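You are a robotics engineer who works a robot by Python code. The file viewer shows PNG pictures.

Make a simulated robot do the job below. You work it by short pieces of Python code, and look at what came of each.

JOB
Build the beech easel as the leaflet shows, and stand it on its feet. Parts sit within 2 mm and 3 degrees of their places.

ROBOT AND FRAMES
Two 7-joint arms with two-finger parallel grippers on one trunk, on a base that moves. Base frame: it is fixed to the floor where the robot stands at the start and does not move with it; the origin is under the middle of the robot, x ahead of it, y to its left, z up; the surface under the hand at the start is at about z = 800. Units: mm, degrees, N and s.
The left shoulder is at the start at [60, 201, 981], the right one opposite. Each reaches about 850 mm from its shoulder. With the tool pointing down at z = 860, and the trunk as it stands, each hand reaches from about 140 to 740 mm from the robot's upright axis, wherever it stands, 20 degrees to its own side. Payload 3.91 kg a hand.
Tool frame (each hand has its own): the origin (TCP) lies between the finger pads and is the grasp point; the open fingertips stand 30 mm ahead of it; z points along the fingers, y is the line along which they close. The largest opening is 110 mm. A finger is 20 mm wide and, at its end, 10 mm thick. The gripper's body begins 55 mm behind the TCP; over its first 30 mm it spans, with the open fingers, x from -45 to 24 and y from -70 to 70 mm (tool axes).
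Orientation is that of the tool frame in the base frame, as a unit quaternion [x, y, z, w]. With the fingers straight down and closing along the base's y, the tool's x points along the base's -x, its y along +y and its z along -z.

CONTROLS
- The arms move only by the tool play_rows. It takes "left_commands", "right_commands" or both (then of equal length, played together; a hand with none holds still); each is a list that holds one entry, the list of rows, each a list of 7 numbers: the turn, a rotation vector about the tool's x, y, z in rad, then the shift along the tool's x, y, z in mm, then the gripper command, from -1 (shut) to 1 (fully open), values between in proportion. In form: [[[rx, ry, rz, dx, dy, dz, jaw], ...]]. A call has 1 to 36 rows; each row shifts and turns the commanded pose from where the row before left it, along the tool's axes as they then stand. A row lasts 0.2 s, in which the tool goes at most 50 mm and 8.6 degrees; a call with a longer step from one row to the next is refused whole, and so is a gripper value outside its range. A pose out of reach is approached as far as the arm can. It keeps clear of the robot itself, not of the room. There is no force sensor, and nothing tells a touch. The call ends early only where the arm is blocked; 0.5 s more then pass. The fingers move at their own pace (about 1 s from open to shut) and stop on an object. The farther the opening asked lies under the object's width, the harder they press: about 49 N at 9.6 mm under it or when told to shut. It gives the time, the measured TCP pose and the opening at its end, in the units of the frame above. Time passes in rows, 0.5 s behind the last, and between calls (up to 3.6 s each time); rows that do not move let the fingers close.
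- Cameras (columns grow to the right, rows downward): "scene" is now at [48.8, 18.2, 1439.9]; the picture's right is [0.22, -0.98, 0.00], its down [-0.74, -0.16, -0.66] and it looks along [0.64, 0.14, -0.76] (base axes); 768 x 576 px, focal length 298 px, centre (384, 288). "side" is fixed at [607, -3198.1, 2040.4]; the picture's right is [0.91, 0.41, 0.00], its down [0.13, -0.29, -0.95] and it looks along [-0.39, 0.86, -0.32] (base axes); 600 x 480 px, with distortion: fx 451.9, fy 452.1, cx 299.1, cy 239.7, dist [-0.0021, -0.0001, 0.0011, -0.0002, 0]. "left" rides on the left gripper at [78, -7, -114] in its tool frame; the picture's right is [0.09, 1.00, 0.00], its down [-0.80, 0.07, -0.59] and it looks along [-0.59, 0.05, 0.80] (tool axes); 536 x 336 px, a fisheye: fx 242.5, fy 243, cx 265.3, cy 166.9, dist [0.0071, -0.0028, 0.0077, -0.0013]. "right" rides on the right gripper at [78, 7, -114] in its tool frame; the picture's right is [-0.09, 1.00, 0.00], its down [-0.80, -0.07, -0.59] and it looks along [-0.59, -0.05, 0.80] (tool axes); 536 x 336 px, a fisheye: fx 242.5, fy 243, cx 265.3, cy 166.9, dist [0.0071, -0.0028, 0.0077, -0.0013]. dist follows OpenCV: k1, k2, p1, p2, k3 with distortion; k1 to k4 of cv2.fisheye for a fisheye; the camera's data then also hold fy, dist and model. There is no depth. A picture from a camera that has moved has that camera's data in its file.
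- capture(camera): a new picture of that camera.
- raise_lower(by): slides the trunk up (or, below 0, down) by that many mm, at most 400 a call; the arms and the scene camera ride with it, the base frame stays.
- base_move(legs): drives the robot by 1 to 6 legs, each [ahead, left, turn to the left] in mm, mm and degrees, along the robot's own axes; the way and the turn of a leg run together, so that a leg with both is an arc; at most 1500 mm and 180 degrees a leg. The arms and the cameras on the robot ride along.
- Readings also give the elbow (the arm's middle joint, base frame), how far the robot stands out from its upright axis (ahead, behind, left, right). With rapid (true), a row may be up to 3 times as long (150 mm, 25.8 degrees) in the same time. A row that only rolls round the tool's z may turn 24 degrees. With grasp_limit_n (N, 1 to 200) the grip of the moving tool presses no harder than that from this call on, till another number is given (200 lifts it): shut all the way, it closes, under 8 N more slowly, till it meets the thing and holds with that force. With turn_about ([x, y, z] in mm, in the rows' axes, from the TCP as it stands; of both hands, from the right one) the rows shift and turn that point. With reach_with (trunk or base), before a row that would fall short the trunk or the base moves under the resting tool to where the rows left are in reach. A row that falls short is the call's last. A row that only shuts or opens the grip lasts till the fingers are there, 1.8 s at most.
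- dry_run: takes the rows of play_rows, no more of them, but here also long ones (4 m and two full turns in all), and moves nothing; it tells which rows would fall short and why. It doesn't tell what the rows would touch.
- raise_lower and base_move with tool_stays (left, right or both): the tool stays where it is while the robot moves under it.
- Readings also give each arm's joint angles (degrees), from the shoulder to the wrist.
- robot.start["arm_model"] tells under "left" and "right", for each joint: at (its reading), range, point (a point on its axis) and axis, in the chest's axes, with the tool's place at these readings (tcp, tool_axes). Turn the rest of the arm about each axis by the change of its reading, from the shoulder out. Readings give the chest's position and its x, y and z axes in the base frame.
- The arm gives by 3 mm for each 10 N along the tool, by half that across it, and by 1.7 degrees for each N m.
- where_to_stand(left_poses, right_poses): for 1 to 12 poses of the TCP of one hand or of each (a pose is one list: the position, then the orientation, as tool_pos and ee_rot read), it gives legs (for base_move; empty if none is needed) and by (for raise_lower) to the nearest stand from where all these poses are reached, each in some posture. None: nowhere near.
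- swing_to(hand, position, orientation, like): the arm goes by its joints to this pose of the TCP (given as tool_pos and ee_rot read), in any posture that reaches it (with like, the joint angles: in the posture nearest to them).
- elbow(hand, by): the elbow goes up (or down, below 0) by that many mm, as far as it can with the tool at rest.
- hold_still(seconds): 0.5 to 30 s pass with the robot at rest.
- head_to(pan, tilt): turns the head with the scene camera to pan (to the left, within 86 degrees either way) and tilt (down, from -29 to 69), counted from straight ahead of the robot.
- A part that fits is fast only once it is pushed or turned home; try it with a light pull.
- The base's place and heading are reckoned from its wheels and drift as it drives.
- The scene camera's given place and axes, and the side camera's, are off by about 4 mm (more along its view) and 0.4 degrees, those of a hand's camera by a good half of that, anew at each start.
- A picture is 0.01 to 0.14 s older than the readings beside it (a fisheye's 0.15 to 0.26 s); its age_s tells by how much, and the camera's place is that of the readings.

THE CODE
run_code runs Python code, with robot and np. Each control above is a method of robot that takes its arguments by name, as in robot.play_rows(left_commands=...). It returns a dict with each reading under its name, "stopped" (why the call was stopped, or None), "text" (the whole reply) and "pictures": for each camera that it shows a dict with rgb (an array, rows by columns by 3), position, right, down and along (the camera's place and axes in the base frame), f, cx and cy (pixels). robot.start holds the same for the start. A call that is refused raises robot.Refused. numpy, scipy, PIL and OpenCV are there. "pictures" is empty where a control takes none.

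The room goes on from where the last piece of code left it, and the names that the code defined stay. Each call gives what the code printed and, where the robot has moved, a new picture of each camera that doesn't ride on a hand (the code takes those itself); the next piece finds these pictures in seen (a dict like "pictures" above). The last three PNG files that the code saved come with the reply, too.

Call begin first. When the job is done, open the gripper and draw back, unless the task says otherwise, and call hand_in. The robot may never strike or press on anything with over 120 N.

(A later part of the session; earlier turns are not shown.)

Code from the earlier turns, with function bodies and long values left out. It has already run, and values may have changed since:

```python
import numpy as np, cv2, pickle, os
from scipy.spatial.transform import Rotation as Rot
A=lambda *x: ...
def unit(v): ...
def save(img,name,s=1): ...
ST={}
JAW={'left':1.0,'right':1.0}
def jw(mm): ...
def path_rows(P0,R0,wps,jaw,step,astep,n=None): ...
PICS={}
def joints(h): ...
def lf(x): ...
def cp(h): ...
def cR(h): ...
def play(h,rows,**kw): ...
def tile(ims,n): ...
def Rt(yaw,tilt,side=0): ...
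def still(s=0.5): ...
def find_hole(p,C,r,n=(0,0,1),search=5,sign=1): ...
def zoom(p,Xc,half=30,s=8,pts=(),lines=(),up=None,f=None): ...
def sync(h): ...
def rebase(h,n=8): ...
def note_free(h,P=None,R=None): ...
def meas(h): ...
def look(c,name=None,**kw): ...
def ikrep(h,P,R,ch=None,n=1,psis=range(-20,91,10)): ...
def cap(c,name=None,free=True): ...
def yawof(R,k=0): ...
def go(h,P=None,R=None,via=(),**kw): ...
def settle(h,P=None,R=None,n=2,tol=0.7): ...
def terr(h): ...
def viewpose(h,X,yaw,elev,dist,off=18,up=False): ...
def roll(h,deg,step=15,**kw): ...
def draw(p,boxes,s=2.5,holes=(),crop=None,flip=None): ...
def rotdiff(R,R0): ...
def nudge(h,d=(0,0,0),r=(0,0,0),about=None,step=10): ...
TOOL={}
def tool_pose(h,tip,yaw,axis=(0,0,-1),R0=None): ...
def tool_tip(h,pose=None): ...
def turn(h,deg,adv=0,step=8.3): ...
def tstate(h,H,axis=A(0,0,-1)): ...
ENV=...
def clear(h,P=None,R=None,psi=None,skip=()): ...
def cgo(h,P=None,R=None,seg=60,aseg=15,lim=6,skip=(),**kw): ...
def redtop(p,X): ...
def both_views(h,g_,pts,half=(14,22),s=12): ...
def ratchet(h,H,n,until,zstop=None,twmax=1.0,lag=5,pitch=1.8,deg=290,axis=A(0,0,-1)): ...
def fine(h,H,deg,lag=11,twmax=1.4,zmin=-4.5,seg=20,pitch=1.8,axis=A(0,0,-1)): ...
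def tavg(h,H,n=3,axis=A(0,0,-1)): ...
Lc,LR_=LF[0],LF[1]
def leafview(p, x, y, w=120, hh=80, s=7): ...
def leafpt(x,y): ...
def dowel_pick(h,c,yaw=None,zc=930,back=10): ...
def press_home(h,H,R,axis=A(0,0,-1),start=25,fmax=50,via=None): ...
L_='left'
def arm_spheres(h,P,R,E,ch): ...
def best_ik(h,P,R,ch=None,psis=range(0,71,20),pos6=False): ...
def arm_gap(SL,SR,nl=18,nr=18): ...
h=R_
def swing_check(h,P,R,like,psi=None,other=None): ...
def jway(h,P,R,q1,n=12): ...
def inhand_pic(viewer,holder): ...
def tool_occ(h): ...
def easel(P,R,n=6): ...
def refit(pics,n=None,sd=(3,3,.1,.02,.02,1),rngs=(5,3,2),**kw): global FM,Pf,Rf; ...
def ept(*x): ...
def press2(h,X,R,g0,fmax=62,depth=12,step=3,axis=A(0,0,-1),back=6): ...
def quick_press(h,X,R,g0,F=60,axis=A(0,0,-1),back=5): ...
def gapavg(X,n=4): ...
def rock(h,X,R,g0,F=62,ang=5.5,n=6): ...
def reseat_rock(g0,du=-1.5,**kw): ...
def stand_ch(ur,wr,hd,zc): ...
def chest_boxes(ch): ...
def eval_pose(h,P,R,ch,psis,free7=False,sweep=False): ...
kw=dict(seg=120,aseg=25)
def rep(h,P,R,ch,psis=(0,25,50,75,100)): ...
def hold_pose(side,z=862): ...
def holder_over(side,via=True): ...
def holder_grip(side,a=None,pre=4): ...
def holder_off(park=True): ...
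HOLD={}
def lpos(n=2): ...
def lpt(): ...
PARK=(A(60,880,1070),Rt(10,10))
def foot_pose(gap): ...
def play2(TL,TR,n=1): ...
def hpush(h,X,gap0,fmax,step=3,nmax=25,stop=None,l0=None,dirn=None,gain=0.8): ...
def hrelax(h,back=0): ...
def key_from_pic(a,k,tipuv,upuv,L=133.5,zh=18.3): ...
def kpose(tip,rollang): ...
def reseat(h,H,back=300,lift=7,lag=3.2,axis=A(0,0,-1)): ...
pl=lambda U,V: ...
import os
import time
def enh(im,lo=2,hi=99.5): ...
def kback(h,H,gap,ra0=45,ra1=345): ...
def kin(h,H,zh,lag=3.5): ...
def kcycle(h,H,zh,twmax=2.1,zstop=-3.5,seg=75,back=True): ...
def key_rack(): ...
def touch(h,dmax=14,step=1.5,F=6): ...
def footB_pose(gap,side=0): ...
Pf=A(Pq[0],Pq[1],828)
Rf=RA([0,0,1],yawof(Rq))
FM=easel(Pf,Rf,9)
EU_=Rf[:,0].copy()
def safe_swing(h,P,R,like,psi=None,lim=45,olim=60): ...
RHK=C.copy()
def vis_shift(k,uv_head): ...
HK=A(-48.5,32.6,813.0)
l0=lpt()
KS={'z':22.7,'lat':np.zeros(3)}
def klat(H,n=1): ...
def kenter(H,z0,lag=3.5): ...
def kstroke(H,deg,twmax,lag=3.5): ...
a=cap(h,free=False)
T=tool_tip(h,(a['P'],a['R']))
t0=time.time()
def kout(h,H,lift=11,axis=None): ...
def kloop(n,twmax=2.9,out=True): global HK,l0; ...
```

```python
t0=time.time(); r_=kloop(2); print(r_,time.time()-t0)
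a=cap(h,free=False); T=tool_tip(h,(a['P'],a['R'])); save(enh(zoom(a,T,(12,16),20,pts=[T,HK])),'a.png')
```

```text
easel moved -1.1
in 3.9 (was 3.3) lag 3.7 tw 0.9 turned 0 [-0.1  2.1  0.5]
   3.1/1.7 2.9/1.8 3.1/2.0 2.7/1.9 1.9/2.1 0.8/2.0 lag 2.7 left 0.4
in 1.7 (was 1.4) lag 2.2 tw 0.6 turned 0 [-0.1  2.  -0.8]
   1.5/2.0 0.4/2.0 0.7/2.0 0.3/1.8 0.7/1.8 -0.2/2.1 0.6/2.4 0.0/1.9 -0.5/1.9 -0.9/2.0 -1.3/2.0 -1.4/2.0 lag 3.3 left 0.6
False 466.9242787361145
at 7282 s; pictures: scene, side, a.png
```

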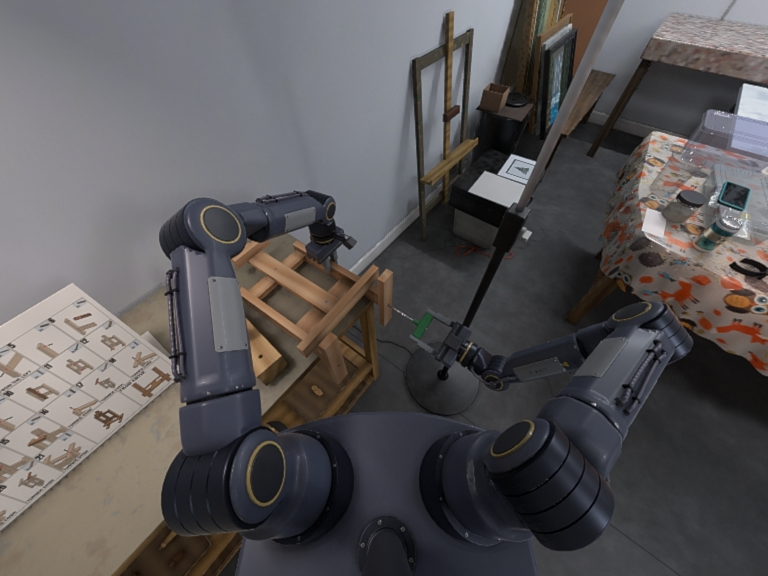

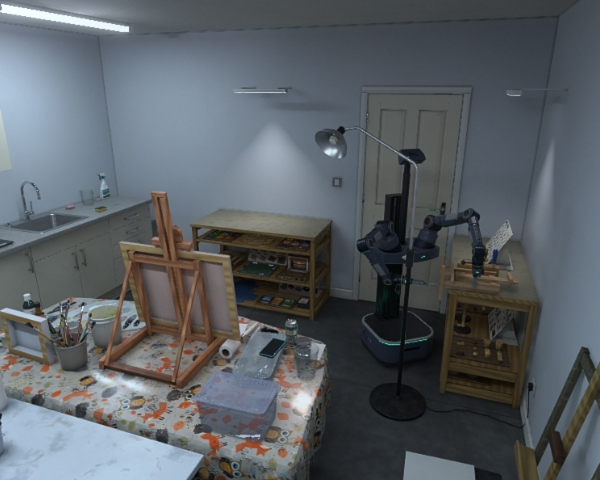

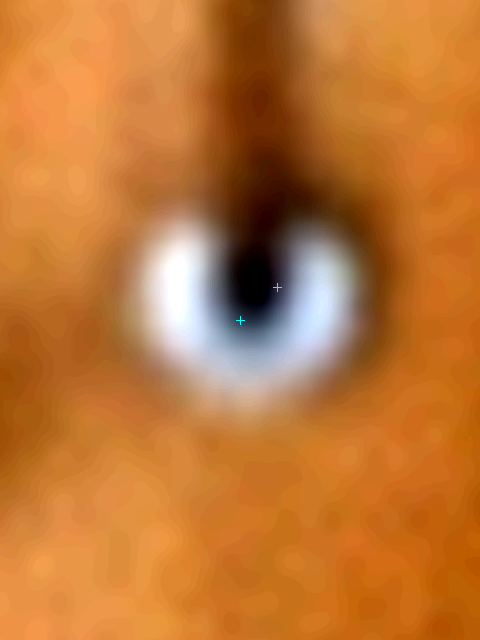

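```python
t0=time.time(); r_=kloop(1,twmax=2.9); print(r_,time.time()-t0)
a=cap(h,free=False); T=tool_tip(h,(a['P'],a['R'])); save(enh(zoom(a,T,(12,16),20,pts=[T,HK])),'a.png')
```

```text
in -0.7 (was -1.4) lag 3.2 tw -0.2 turned 20 [-0.   0.2 -1.6]
   -0.1/0.2 -0.4/0.2 -0.1/-0.1 -0.3/0.2 -0.3/0.0 0.9/-0.0 0.2/0.2 0.4/0.3 -0.1/-0.0 0.6/-0.1 -0.0/-0.1 -0.9/-0.1 -0.0/0.1 -3.4/1.9 lag 0.7 left 1.4
False 274.483980178833
at 7312 s; pictures: scene, side, a.png
```

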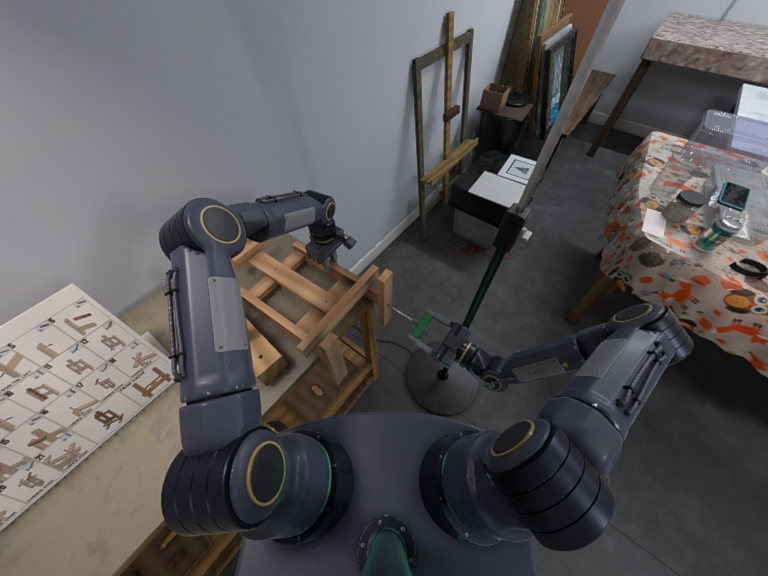

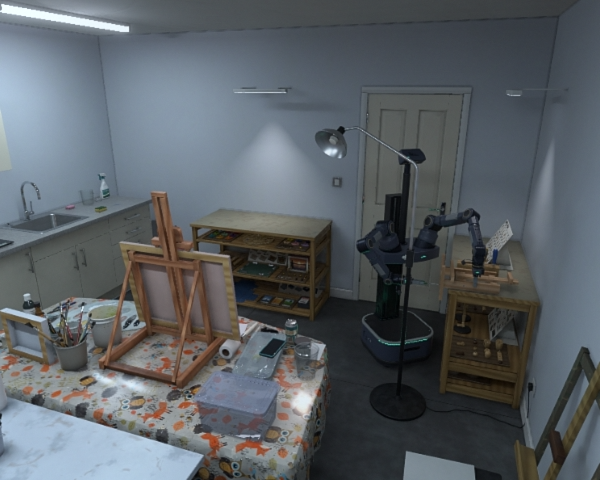

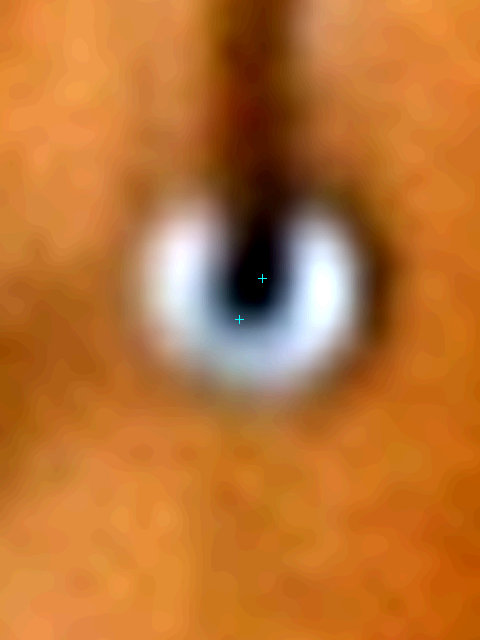

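```python
t0=time.time()
nudge(h,EU_*1.8,step=2); done=False; print(joints(h))
for i in range(2):
    turn(h,9); still(); s_=tstate(h,HK,EU_); print(np.round(s_,1))
    if s_[2]>2.9: done=True; break
cur=345+9*(i+1)
if not done:
    lat,z=klat(HK,2); KS['lat']=lat; KS['z']=z; print(lat,z)
    print(kout(h,HK,lift=11),(lpt()-l0)@EU_); sync(h)
    kback(h,HK+KS['lat'],KS['z']+9,ra0=cur-122,ra1=cur); note_free(h,*meas(h)); note_free(h,*meas(h)); rebase(h,2)
    d=kenter(HK,KS['z']); done=kstroke(HK,120-d,2.9)
print(done,time.time()-t0)
```

```text
[ 49.5  79.6  13.8 110.3  86.3  59.3 142. ]
[-3.3  2.6  1.9]
[-3.3  2.6  2.4]
[-0.06  1.41 -1.22] -3.313635115207388
(-3.3136557753383515, 6.4202987488137415, -1.267046988552882, -0.1487609362601827) 1.1991575089315687
Traceback (most recent call last):
  File "code393", line 11, in <module>
    d=kenter(HK,KS['z']); done=kstroke(HK,120-d,2.9)
  File "code387", line 18, in kenter
    if not seat_search(h,H,z0,EU_,tol=1.7): raise RuntimeError('key not in')
                                            ^^^^^^^^^^^^^^^^^^^^^^^^^^^^^^^^
RuntimeError: key not in
at 7338 s; pictures: scene, side
```

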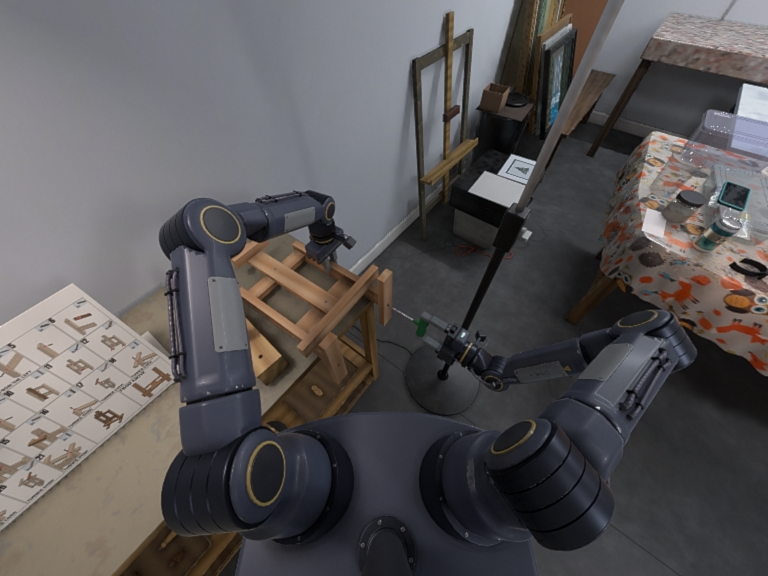

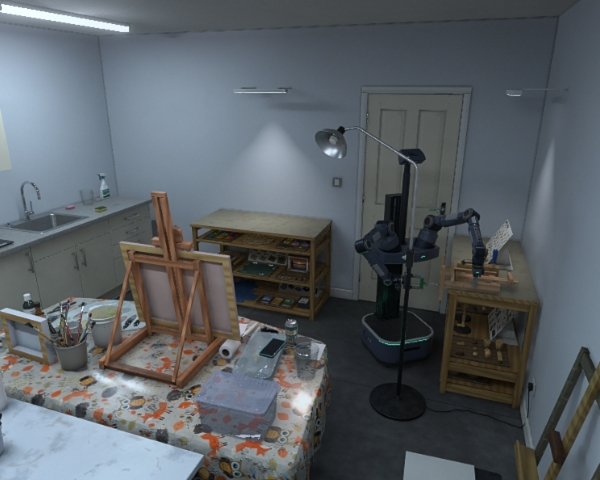

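```python
print(tstate(h,HK,EU_),terr(h),lpt()-l0,klat(HK))
a=cap(h,free=False); T=tool_tip(h,(a['P'],a['R'])); save(enh(zoom(a,T,(12,16),20,pts=[T,HK])),'a.png'); print(joints(h))
```

```text
(-0.8208809814162442, 4.994498034203118, 0.00967483833042434) (array([-5.  ,  0.1 , -1.34]), array([-0.02,  0.19, -0.23])) [1.53 0.13 0.65] (array([-0.04,  1.05, -2.65]), np.float64(-0.8208809814162442))
[ 51.9  80.5  15.5 109.3  82.8  57.9  81.5]
at 7338 s; pictures: a.png
```

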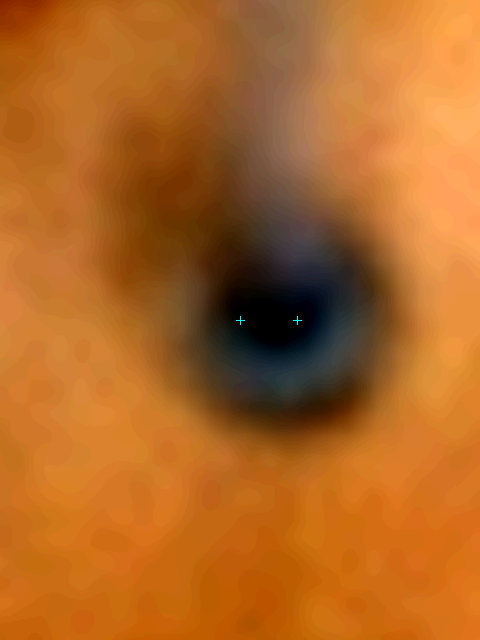

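```python
t0=time.time()
nudge(h,-EU_*12,step=5); sync(h); ra=min(range(0,380,1),key=lambda r:np.linalg.norm(rotdiff(kpose(HK,r)[1],cR(h)))); print(ra)
roll(h,215-ra,step=23); R_k=kpose(HK,215)[1]
go(h,*kpose(HK-EU_*4+R_k[:,1]*11,215),step=5); settle(h,n=1); a=look(h); T=tool_tip(h,(a['P'],a['R']))
im1=enh(zoom(a,T-R_k[:,1]*5,(16,16),20,pts=[T,HK])); 
roll(h,60,step=23); R_k=kpose(HK,275)[1]; go(h,*kpose(HK-EU_*4+R_k[:,1]*11,275),step=5); b=look(h); T=tool_tip(h,(b['P'],b['R']))
im2=enh(zoom(b,T-R_k[:,1]*5,(16,16),20,pts=[T,HK])); save(tile([im1,im2],2),'a.png'); print(lpt()-l0,time.time()-t0)
```

```text
281
[1.34 0.17 0.65] 62.044368267059326
at 7346 s; pictures: scene, side, a.png
```

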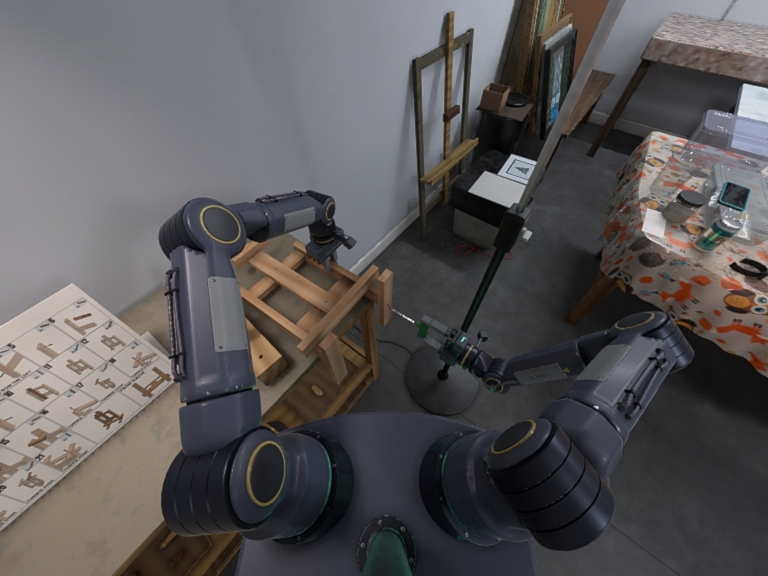

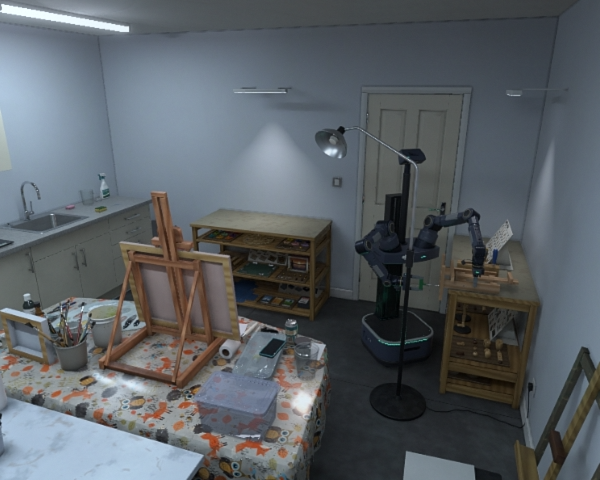

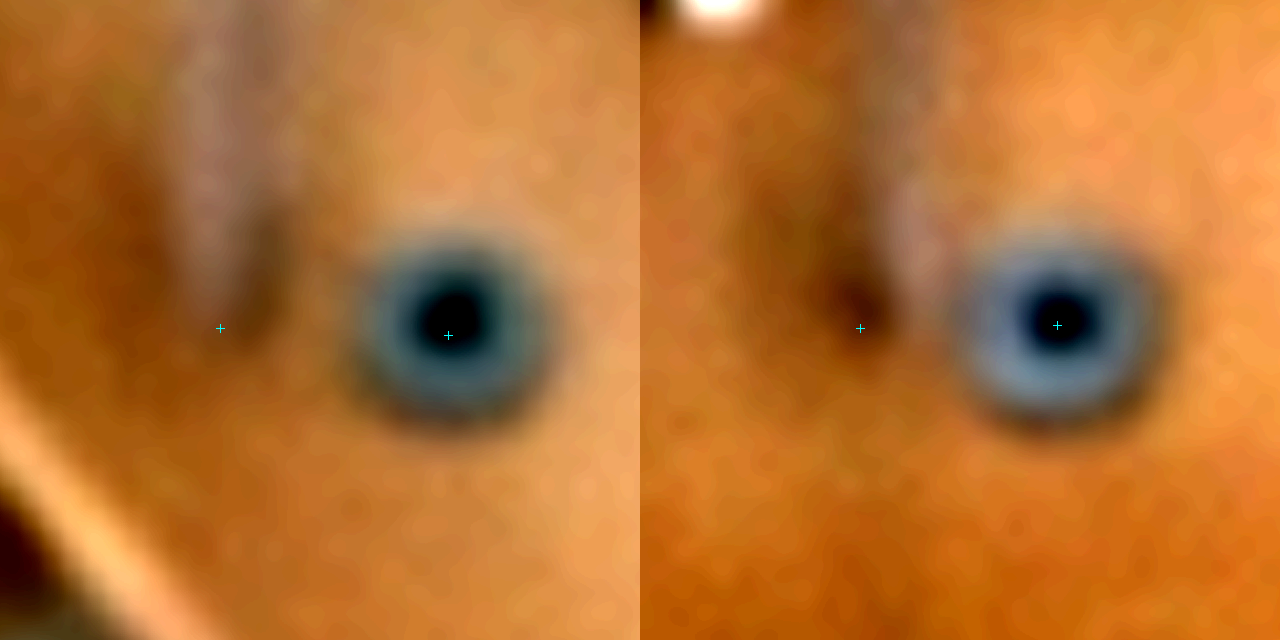

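```python
t0=time.time()
TOOL[h]=[A(-1.3,0.6,133.5),unit([-0.011,0.006,1])]
go(h,*kpose(HK-EU_*6,183),step=5); settle(h,n=2)
for i in range(3):
    lat,z=klat(HK,2); print(lat,z)
    if np.linalg.norm(lat)<0.5: break
    nudge(h,-lat*0.75+EU_*max(0,z-3),step=3)
lat,z=klat(HK); nudge(h,EU_*(z+3.3+2.2),step=2.2); s_=tstate(h,HK,EU_); print(np.round(s_,1))
a=cap(h,free=False); T=tool_tip(h,(a['P'],a['R'])); im1=enh(zoom(a,T,(12,16),20,pts=[T,HK]))
done=False
for i in range(9):
    s_=tstate(h,HK,EU_); turn(h,15,adv=0.12+float(np.clip((3.3-s_[1])*0.4,-.5,.7))); still(); s_=tstate(h,HK,EU_); print(np.round(s_,1),end=' ')
    if s_[2]>2.9: done=True; break
    if i==4 and s_[2]<0.8: break
a=cap(h,free=False); T=tool_tip(h,(a['P'],a['R'])); im2=enh(zoom(a,T,(12,16),20,pts=[T,HK])); save(tile([im1,im2],2),'a.png'); print(done,i,time.time()-t0)
```

```text
[ 0.02 -0.42  0.  ] 6.337260006262631
[-3.3  2.5  0.7]
[-2.7  3.5  3.7] True 0 88.85460448265076
at 7355 s; pictures: scene, side, a.png
```

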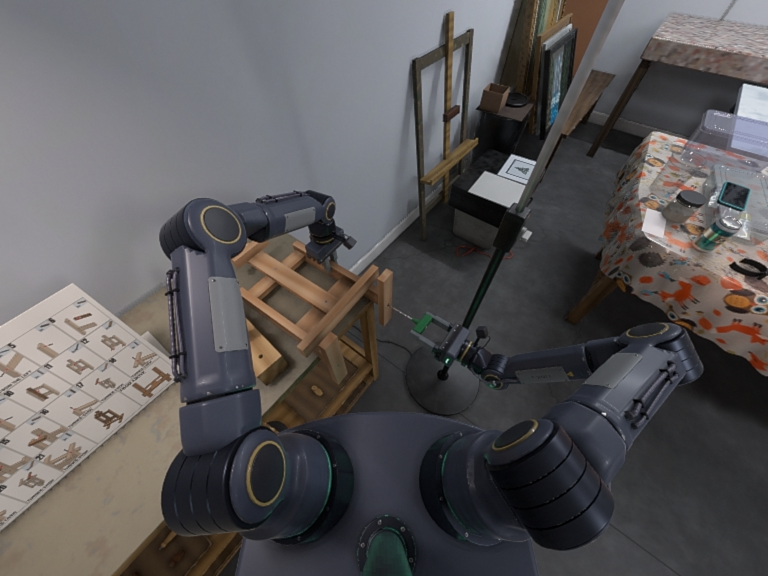

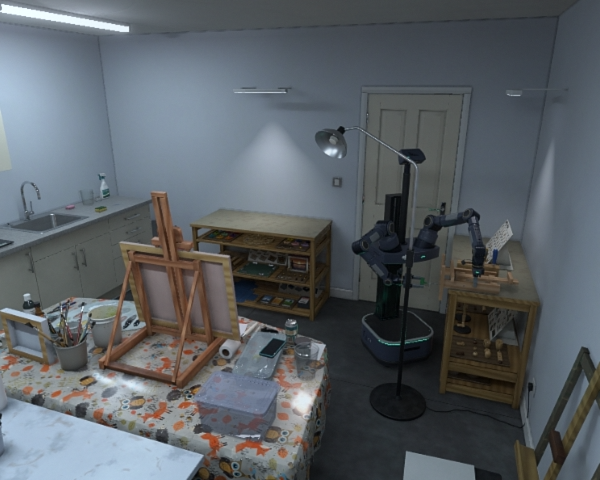

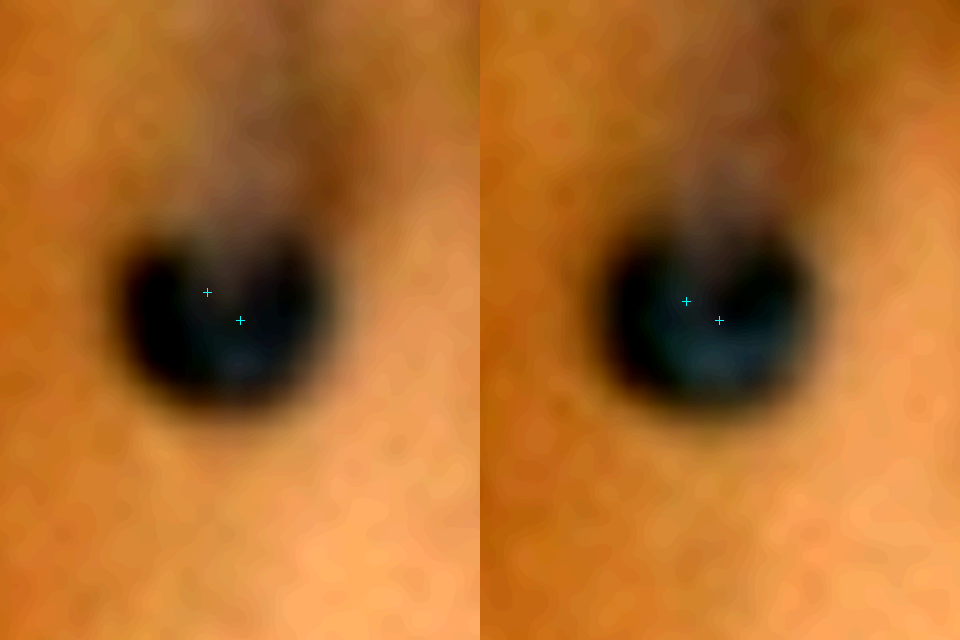

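```python
t0=time.time()
turn(h,4); still(); s_=tstate(h,HK,EU_); print(np.round(s_,1))
if s_[2]<4.3:
    turn(h,4); still(); s_=tstate(h,HK,EU_); print(np.round(s_,1))
if s_[2]>=4.3:
    print(kout(h,HK,lift=18),lpt()-l0); sync(h)
    go(h,*kpose(HK-EU_*32,200),step=10); a=look(h); im1=enh(zoom(a,HK,(14,16),20,pts=[HK]))
    save(im1,'a.png'); save(draw(a,FM,2.5),'b.png')
print(time.time()-t0)
```

```text
[-3.3  3.   4.3]
[-3.2  3.   4.4]
(-3.231469485039748, 15.424132856082462, 0.6569900066347496, 0.24656907057526123) [-0.6  -0.04  0.86]
56.51789116859436
at 7361 s; pictures: scene, side, a.png, b.png
```

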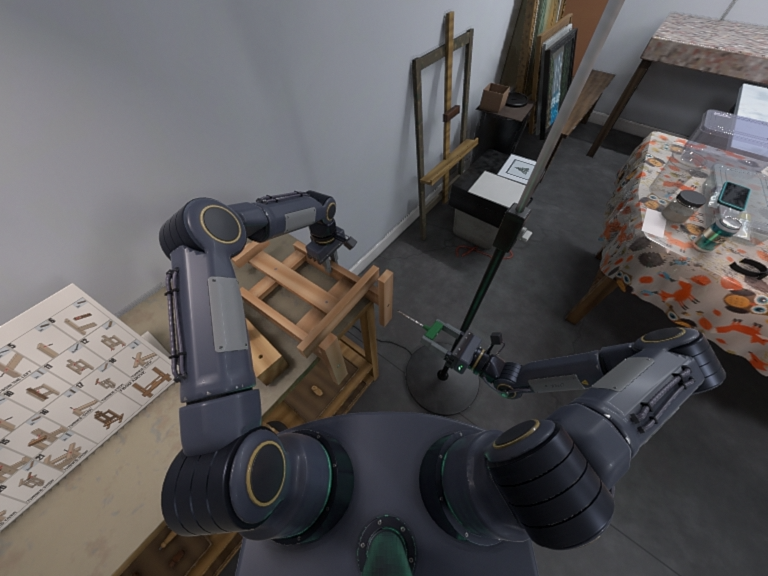

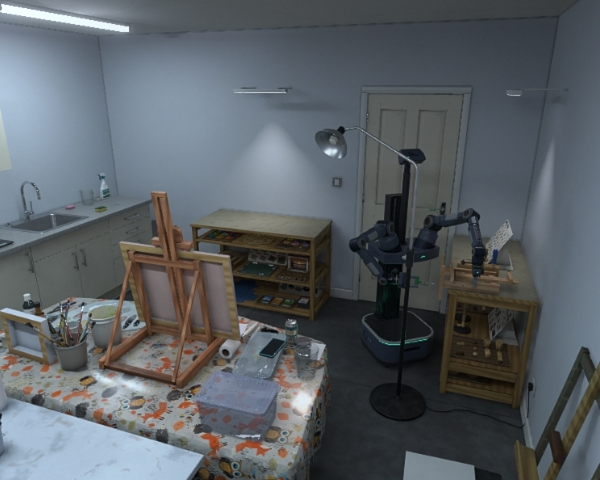

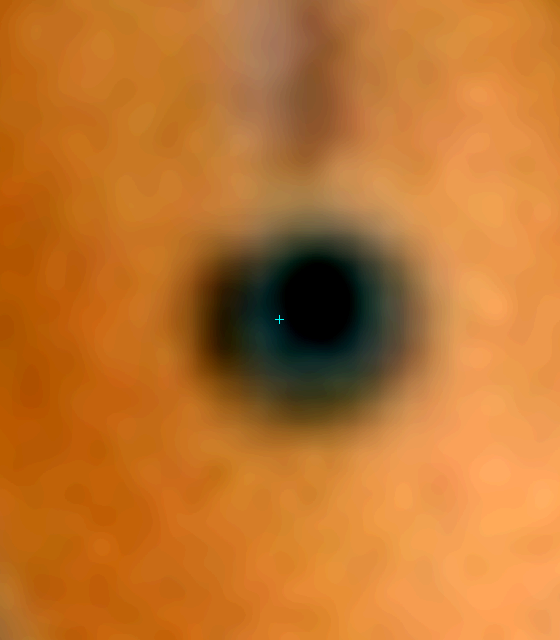

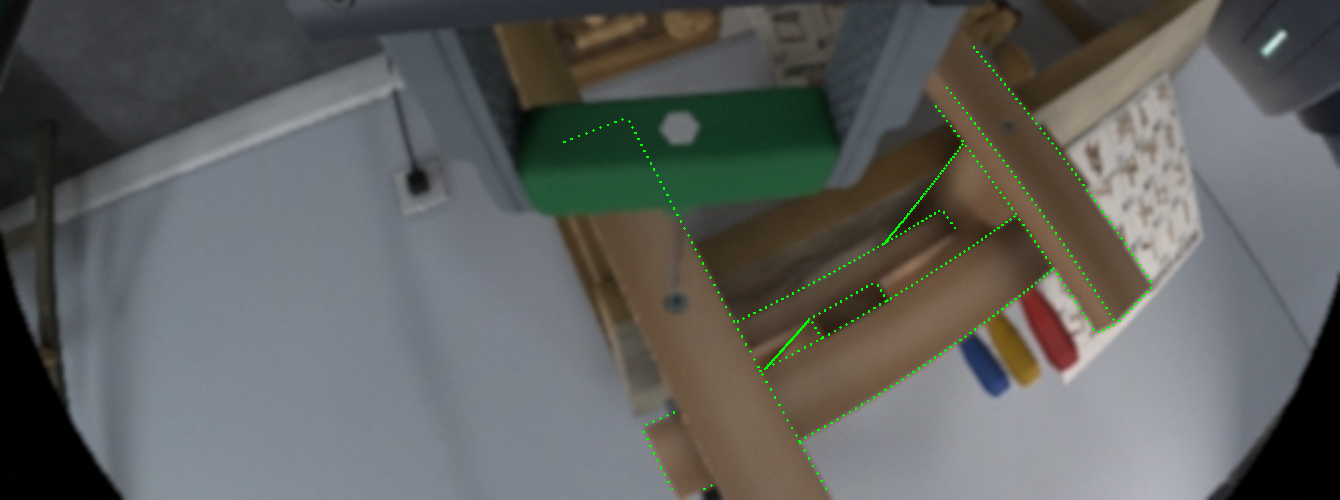

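```python
t0=time.time()
refit([a],9,sd=(3,3,.3,.02,.02,1),occ=[[a['P'],a['R'],A(-14,-42,5),A(14,42,34)]])
HOLD.update(R=Rt(yawof(Rf),0))
holder_off(); cgo(L_,A(150,400,1075),Rt(0,0),**kw); cgo(L_,PARK[0]+A(0,-230,0),PARK[1],**kw)
cgo(h,*kpose(HK-EU_*70+A(0,10,250),180),seg=100); print(joints(h),ST['right_elbow'])
safe_swing(h,A(-100,160,1175),Rt(-4.4,15),A(-25,20,25,97,-25,68,10),psi=30,lim=40)
cgo(h,A(40,370,1110),Rt(-4.4,0),seg=130); print(joints(h),ST['right_elbow'])
P,R=tool_pose(h,RHK+A(-4,18,22),-4.4); cgo(h,P,R,seg=80); settle(h,n=1); a=look(h); print(joints(h),ST['right_elbow'])
C,rr,q=find_hole(a,RHK,4.5,search=5); print(C,rr,q)
T=tool_tip(h,(a['P'],a['R'])); save(enh(zoom(a,RHK+A(0,8,5),(30,25),12,pts=[C,T])),'a.png'); print(time.time()-t0)
```

```text
fit d [-0.26  3.05  0.51  0.01  0.01  0.74] n 190 med px 0.31 sd [0.26 0.49 0.11 0.02 0.02 0.14] -> P [127.6  265.29 828.51] yaw 3.41
easel [134.14 155.49 828.  ] yaw 3.41
left opening 44.4 err [-0.02 -0.25  0.41]
[ 66.2  28.   34.5 138.9  82.7  59.9   7.2] [-619.27   54.26 1322.9 ]
q [ 66.  28.  34. 139.  83.  60.   7.] -> [-21.  20.  32.  96. -26.  69.  12.] m46 arm (117, 'lamp', 15, np.float64(0.42)) other 226 load (81, 'footA', np.float64(0.83)) load-other 178 self 165 tcp [-255.   35. 1062.] [-100.  162. 1175.]
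right swung [ -99.78  159.8  1176.2 ] err [ 0.22 -0.2   1.2 ] joints [-19.6  19.8  33.9  96.7 -26.2  69.5  12.6] None
[-53.7  60.5  28.5  57.9 -30.5  87.3  33.3] [-231.83  220.91 1332.1 ]
[-54.6  71.1  25.8  53.7 -32.   80.8  32.4] [-192.92  238.18 1286.5 ]
[ 81.17 362.26 869.5 ] 4.596147114514749 0.8296695
75.63068842887878
at 7389 s; pictures: scene, side, a.png
```

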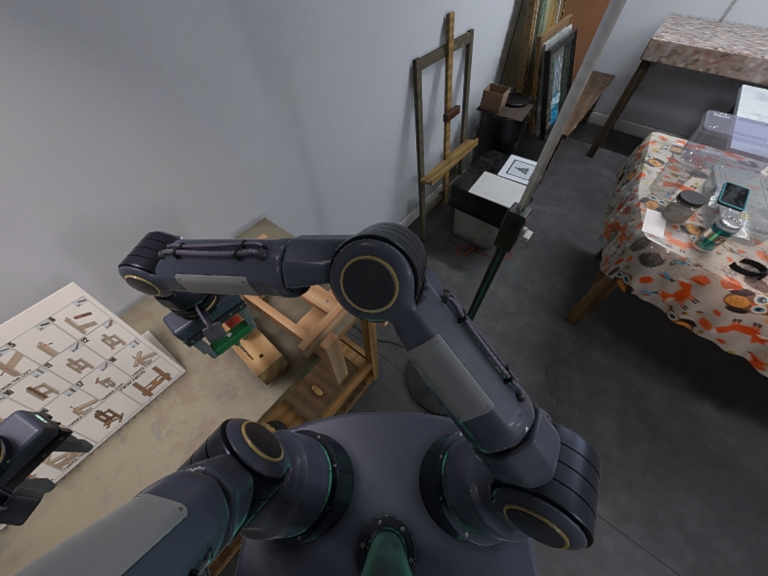

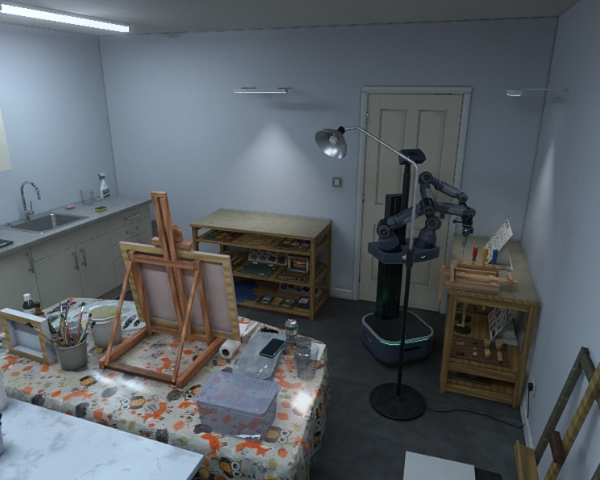

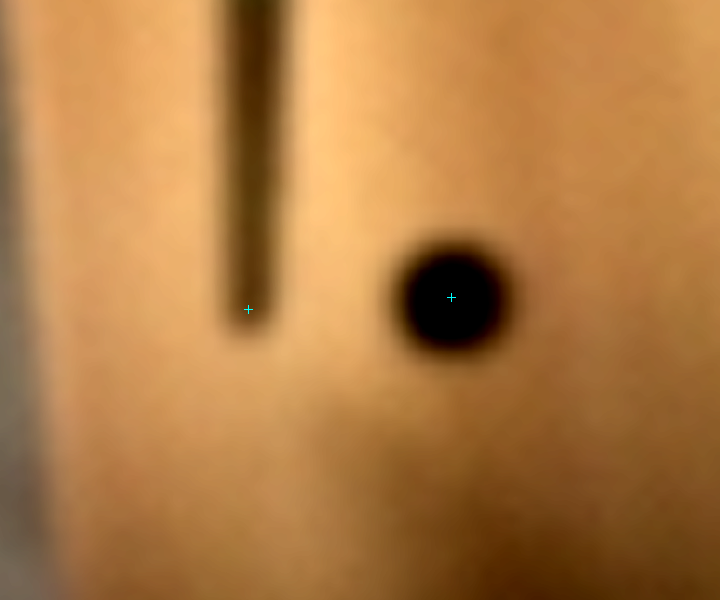

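```python
t0=time.time()
RHK=C.copy(); TOOL[h][0][0]+=0.4
KGRIP2=key_rack(); print(KGRIP2[0])
ENV['key']=[A(80,361,870),np.eye(3),A(-14,-40,0),A(14,40,66)]
a=look(h); b=cap(L_)
cgo(h,A(-20,150,1090),Rt(0,15),**kw); c=look(h); print(joints(h),ST['right_elbow'])
refit([a,c],9)
save(tile([draw(a,FM,1.8),draw(c,FM,1.8)],2),'a.png')
print([k for k in PICS][:60]); print(time.time()-t0)
```

```text
tip off [0.03 0.19 3.36]
lag [ 0.41  0.99 -0.46]
lag [0.04 1.69 0.36]
push 9.4:0N 7.3:1N 7.0:9N | lat [ 0.63 -0.64  0.  ] rot [ 0.06  0.08 -0.03]
right opening 101.8 err [0.97 0.62 1.11]
[ 82.29 363.47 940.64]
[-21.6  37.5  30.5  91.5 -35.7  60.   13. ] [-368.81   92.6  1368.2 ]
fit d [-0.58 -2.67 -0.78  0.    0.09 -0.42] n 937 med px 0.27 sd [0.07 0.05 0.1  0.02 0.02 0.02] -> P [127.02 262.63 827.22] yaw 2.99
easel [132.76 152.77 828.  ] yaw 2.99
['lf0', 'lf1', 'lf2', 's1']
63.99836277961731
at 7407 s; pictures: scene, side, a.png
```

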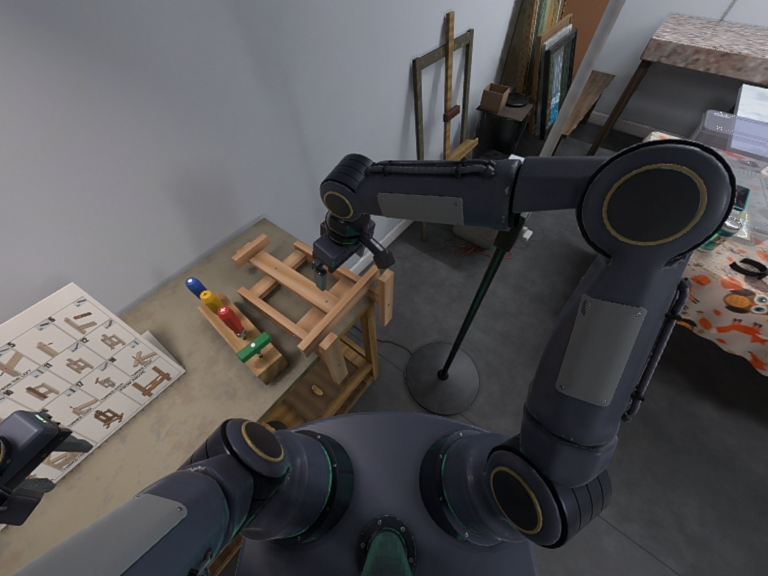

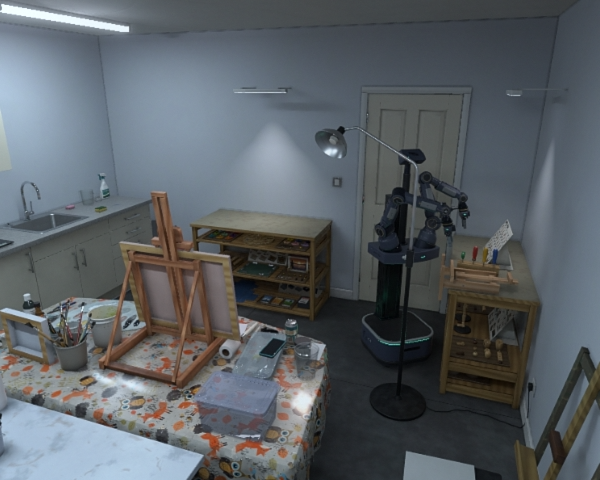

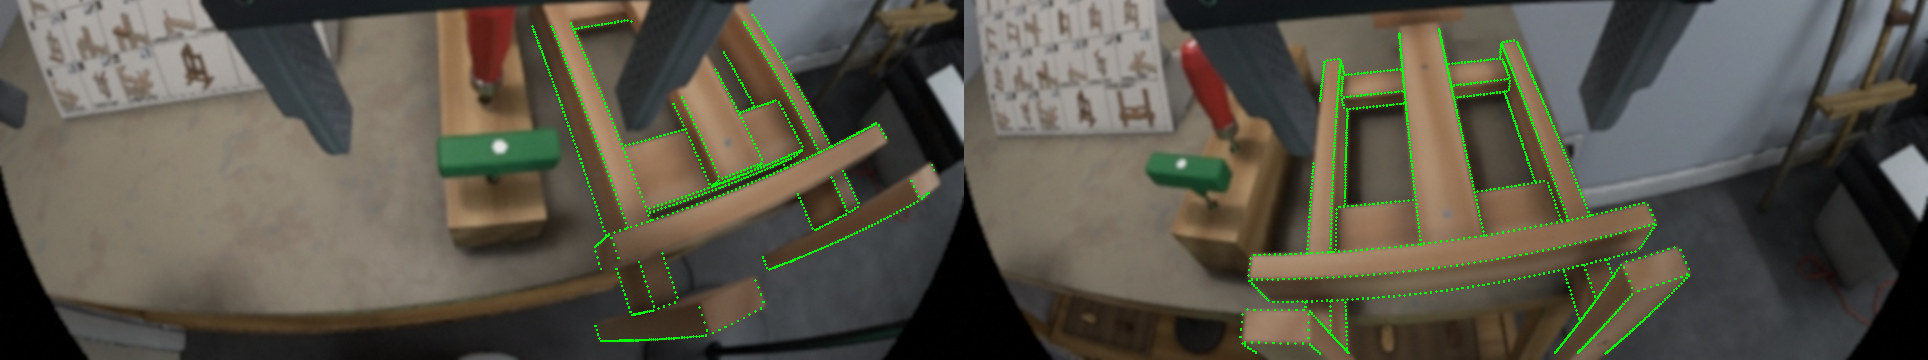

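```python
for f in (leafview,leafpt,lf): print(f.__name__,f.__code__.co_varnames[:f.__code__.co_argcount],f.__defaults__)
import glob
fs=sorted(glob.glob('/workdir/runs/start0/*.png')); print([os.path.basename(f) for f in fs])
vol=[np.prod(b[3]-b[2]) for b in FM]; cg=sum(v*b[0] for v,b in zip(vol,FM))/sum(vol); m=sum(vol)*720e-9
print('mass',m,'cog',Rf.T@(cg-Pf))
ms=[(0.012,A(-60,110-15,0)),(0.012,A(-60,-95,0)),(0.012,A(140,95,0)),(0.012,A(140,-95,0)),(0.012,A(-165,110,-15)),(0.012,A(-165,-110,-15))]
print((Rf.T@(cg-Pf)*m+sum(a*b for a,b in ms))/(m+0.072))
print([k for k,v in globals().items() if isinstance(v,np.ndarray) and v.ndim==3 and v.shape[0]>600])
```

```text
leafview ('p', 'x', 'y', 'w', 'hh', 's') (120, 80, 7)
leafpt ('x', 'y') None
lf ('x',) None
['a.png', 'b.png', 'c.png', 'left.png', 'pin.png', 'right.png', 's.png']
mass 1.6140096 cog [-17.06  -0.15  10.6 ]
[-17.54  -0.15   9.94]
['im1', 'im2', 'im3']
at 7407 s; pictures: none, as the robot has not moved
```

```python
t0=time.time()
print(leafpt(0,0),leafpt(100,0),leafpt(0,100))
Lc=ENV['leaflet']; ctr=Lc[0]+Lc[1]@A(-90,70,0); nrm=-Lc[1][:,2]; print(ctr,nrm)
JAW[L_]=jw(110)
P,R=viewpose(L_,ctr,0,38,215,off=22); print(P,clear(L_,P,R),ikrep(L_,P,R))
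```

```text
[303.9  713.14 937.25] [305.64 613.16 937.15] [ 353.92  713.93 1023.83]
[340.2  803.73 996.29] [ 0.87  0.02 -0.5 ]
[ 292.88  812.68 1067.83] [(44, 'leaflet', 46), (139, 'wedge', 42), (222, 'footA', 0)] l m61 psi-20 [ 54  18 -54  83  52  54 -73] el[  33  572 1367]
at 7407 s; pictures: none, as the robot has not moved
```

```python
ctr=leafpt(105,-100); print(ctr)
P,R=viewpose(L_,ctr,0,32,200,off=36); print(P,clear(L_,P,R),ikrep(L_,P,R))
for el,off,d in[(40,36,210),(45,36,220),(50,30,220)]:
    P,R=viewpose(L_,ctr,0,el,d,off=off); print(el,off,P,clear(L_,P,R),ikrep(L_,P,R))
```

```text
Traceback (most recent call last):
  File "code402", line 1, in <module>
    ctr=leafpt(105,-100); print(ctr)
  File "code233", line 8, in leafpt
    n=LR_[:,2]*np.sign(-LR_[0,2]); ex=LR_[:,0]*np.sign(-LR_[1,0]); ey=LR_[:,1]*np.sign(LR_[2,1]); return Lc+ex*x+ey*y+n*3.3
                                                                                                         ~~^~~~~
ValueError: setting an array element with a sequence. The requested array has an inhomogeneous shape after 2 dimensions. The detected shape was (4, 3) + inhomogeneous part.
at 7407 s; pictures: none, as the robot has not moved
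```

```python
n_=LR_[:,2]*np.sign(-LR_[0,2]); Lc=A(303.9,713.14,937.25)-n_*3.3
ctr=leafpt(105,-100); print(ctr)
for el,off,d in[(32,36,200),(40,36,210),(45,36,220),(50,30,220)]:
    P,R=viewpose(L_,ctr,0,el,d,off=off); print(el,off,P,clear(L_,P,R),ikrep(L_,P,R))
```

```text
[255.71 607.37 850.56]
32 36 [198.54 616.32 879.32] [(36, 'leaflet', 46), (84, 'wedge', 46), (159, 'key', 21)] l m27 psi-20 [ 24  29 -60 125 -80 -27  67] el[  68  488 1348]
40 36 [195.44 616.32 893.42] [(48, 'leaflet', 46), (91, 'wedge', 46), (164, 'key', 20)] l m31 psi-20 [  19   28  -65  121 -112  -27  100] el[  56  479 1358]
45 36 [192.33 616.32 905.58] [(59, 'leaflet', 46), (96, 'wedge', 46), (168, 'key', 20)] l m34 psi-20 [  15   27  -68  118 -130  -30  117] el[  49  475 1363]
50 30 [208.22 616.32 920.17] [(52, 'leaflet', 46), (80, 'wedge', 46), (175, 'tools', 20)] l m36 psi-20 [ 13  26 -70 116  47  32 -59] el[  43  472 1366]
at 7407 s; pictures: none, as the robot has not moved
```

```python
t0=time.time()
P,R=viewpose(L_,ctr,0,52,205,off=28); cgo(L_,A(150,630,1000),Rt(0,10),**kw); cgo(L_,P,R,**kw); a=look(L_); print(clear(L_))
save(enh(leafview(a,105,-85,230,130,7),1,99),'a.png')
cgo(L_,A(120,640,1030),Rt(0,10),**kw); print(joints(L_)); print(time.time()-t0)
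```

```text
[(36, 'leaflet', 46), (65, 'wedge', 46), (162, 'rack', 42)]
[ 33.6 -19.3 -35.2 123.7 -20.4  44.9  -8.2]
11.69887399673462
at 7413 s; pictures: scene, side, a.png
```

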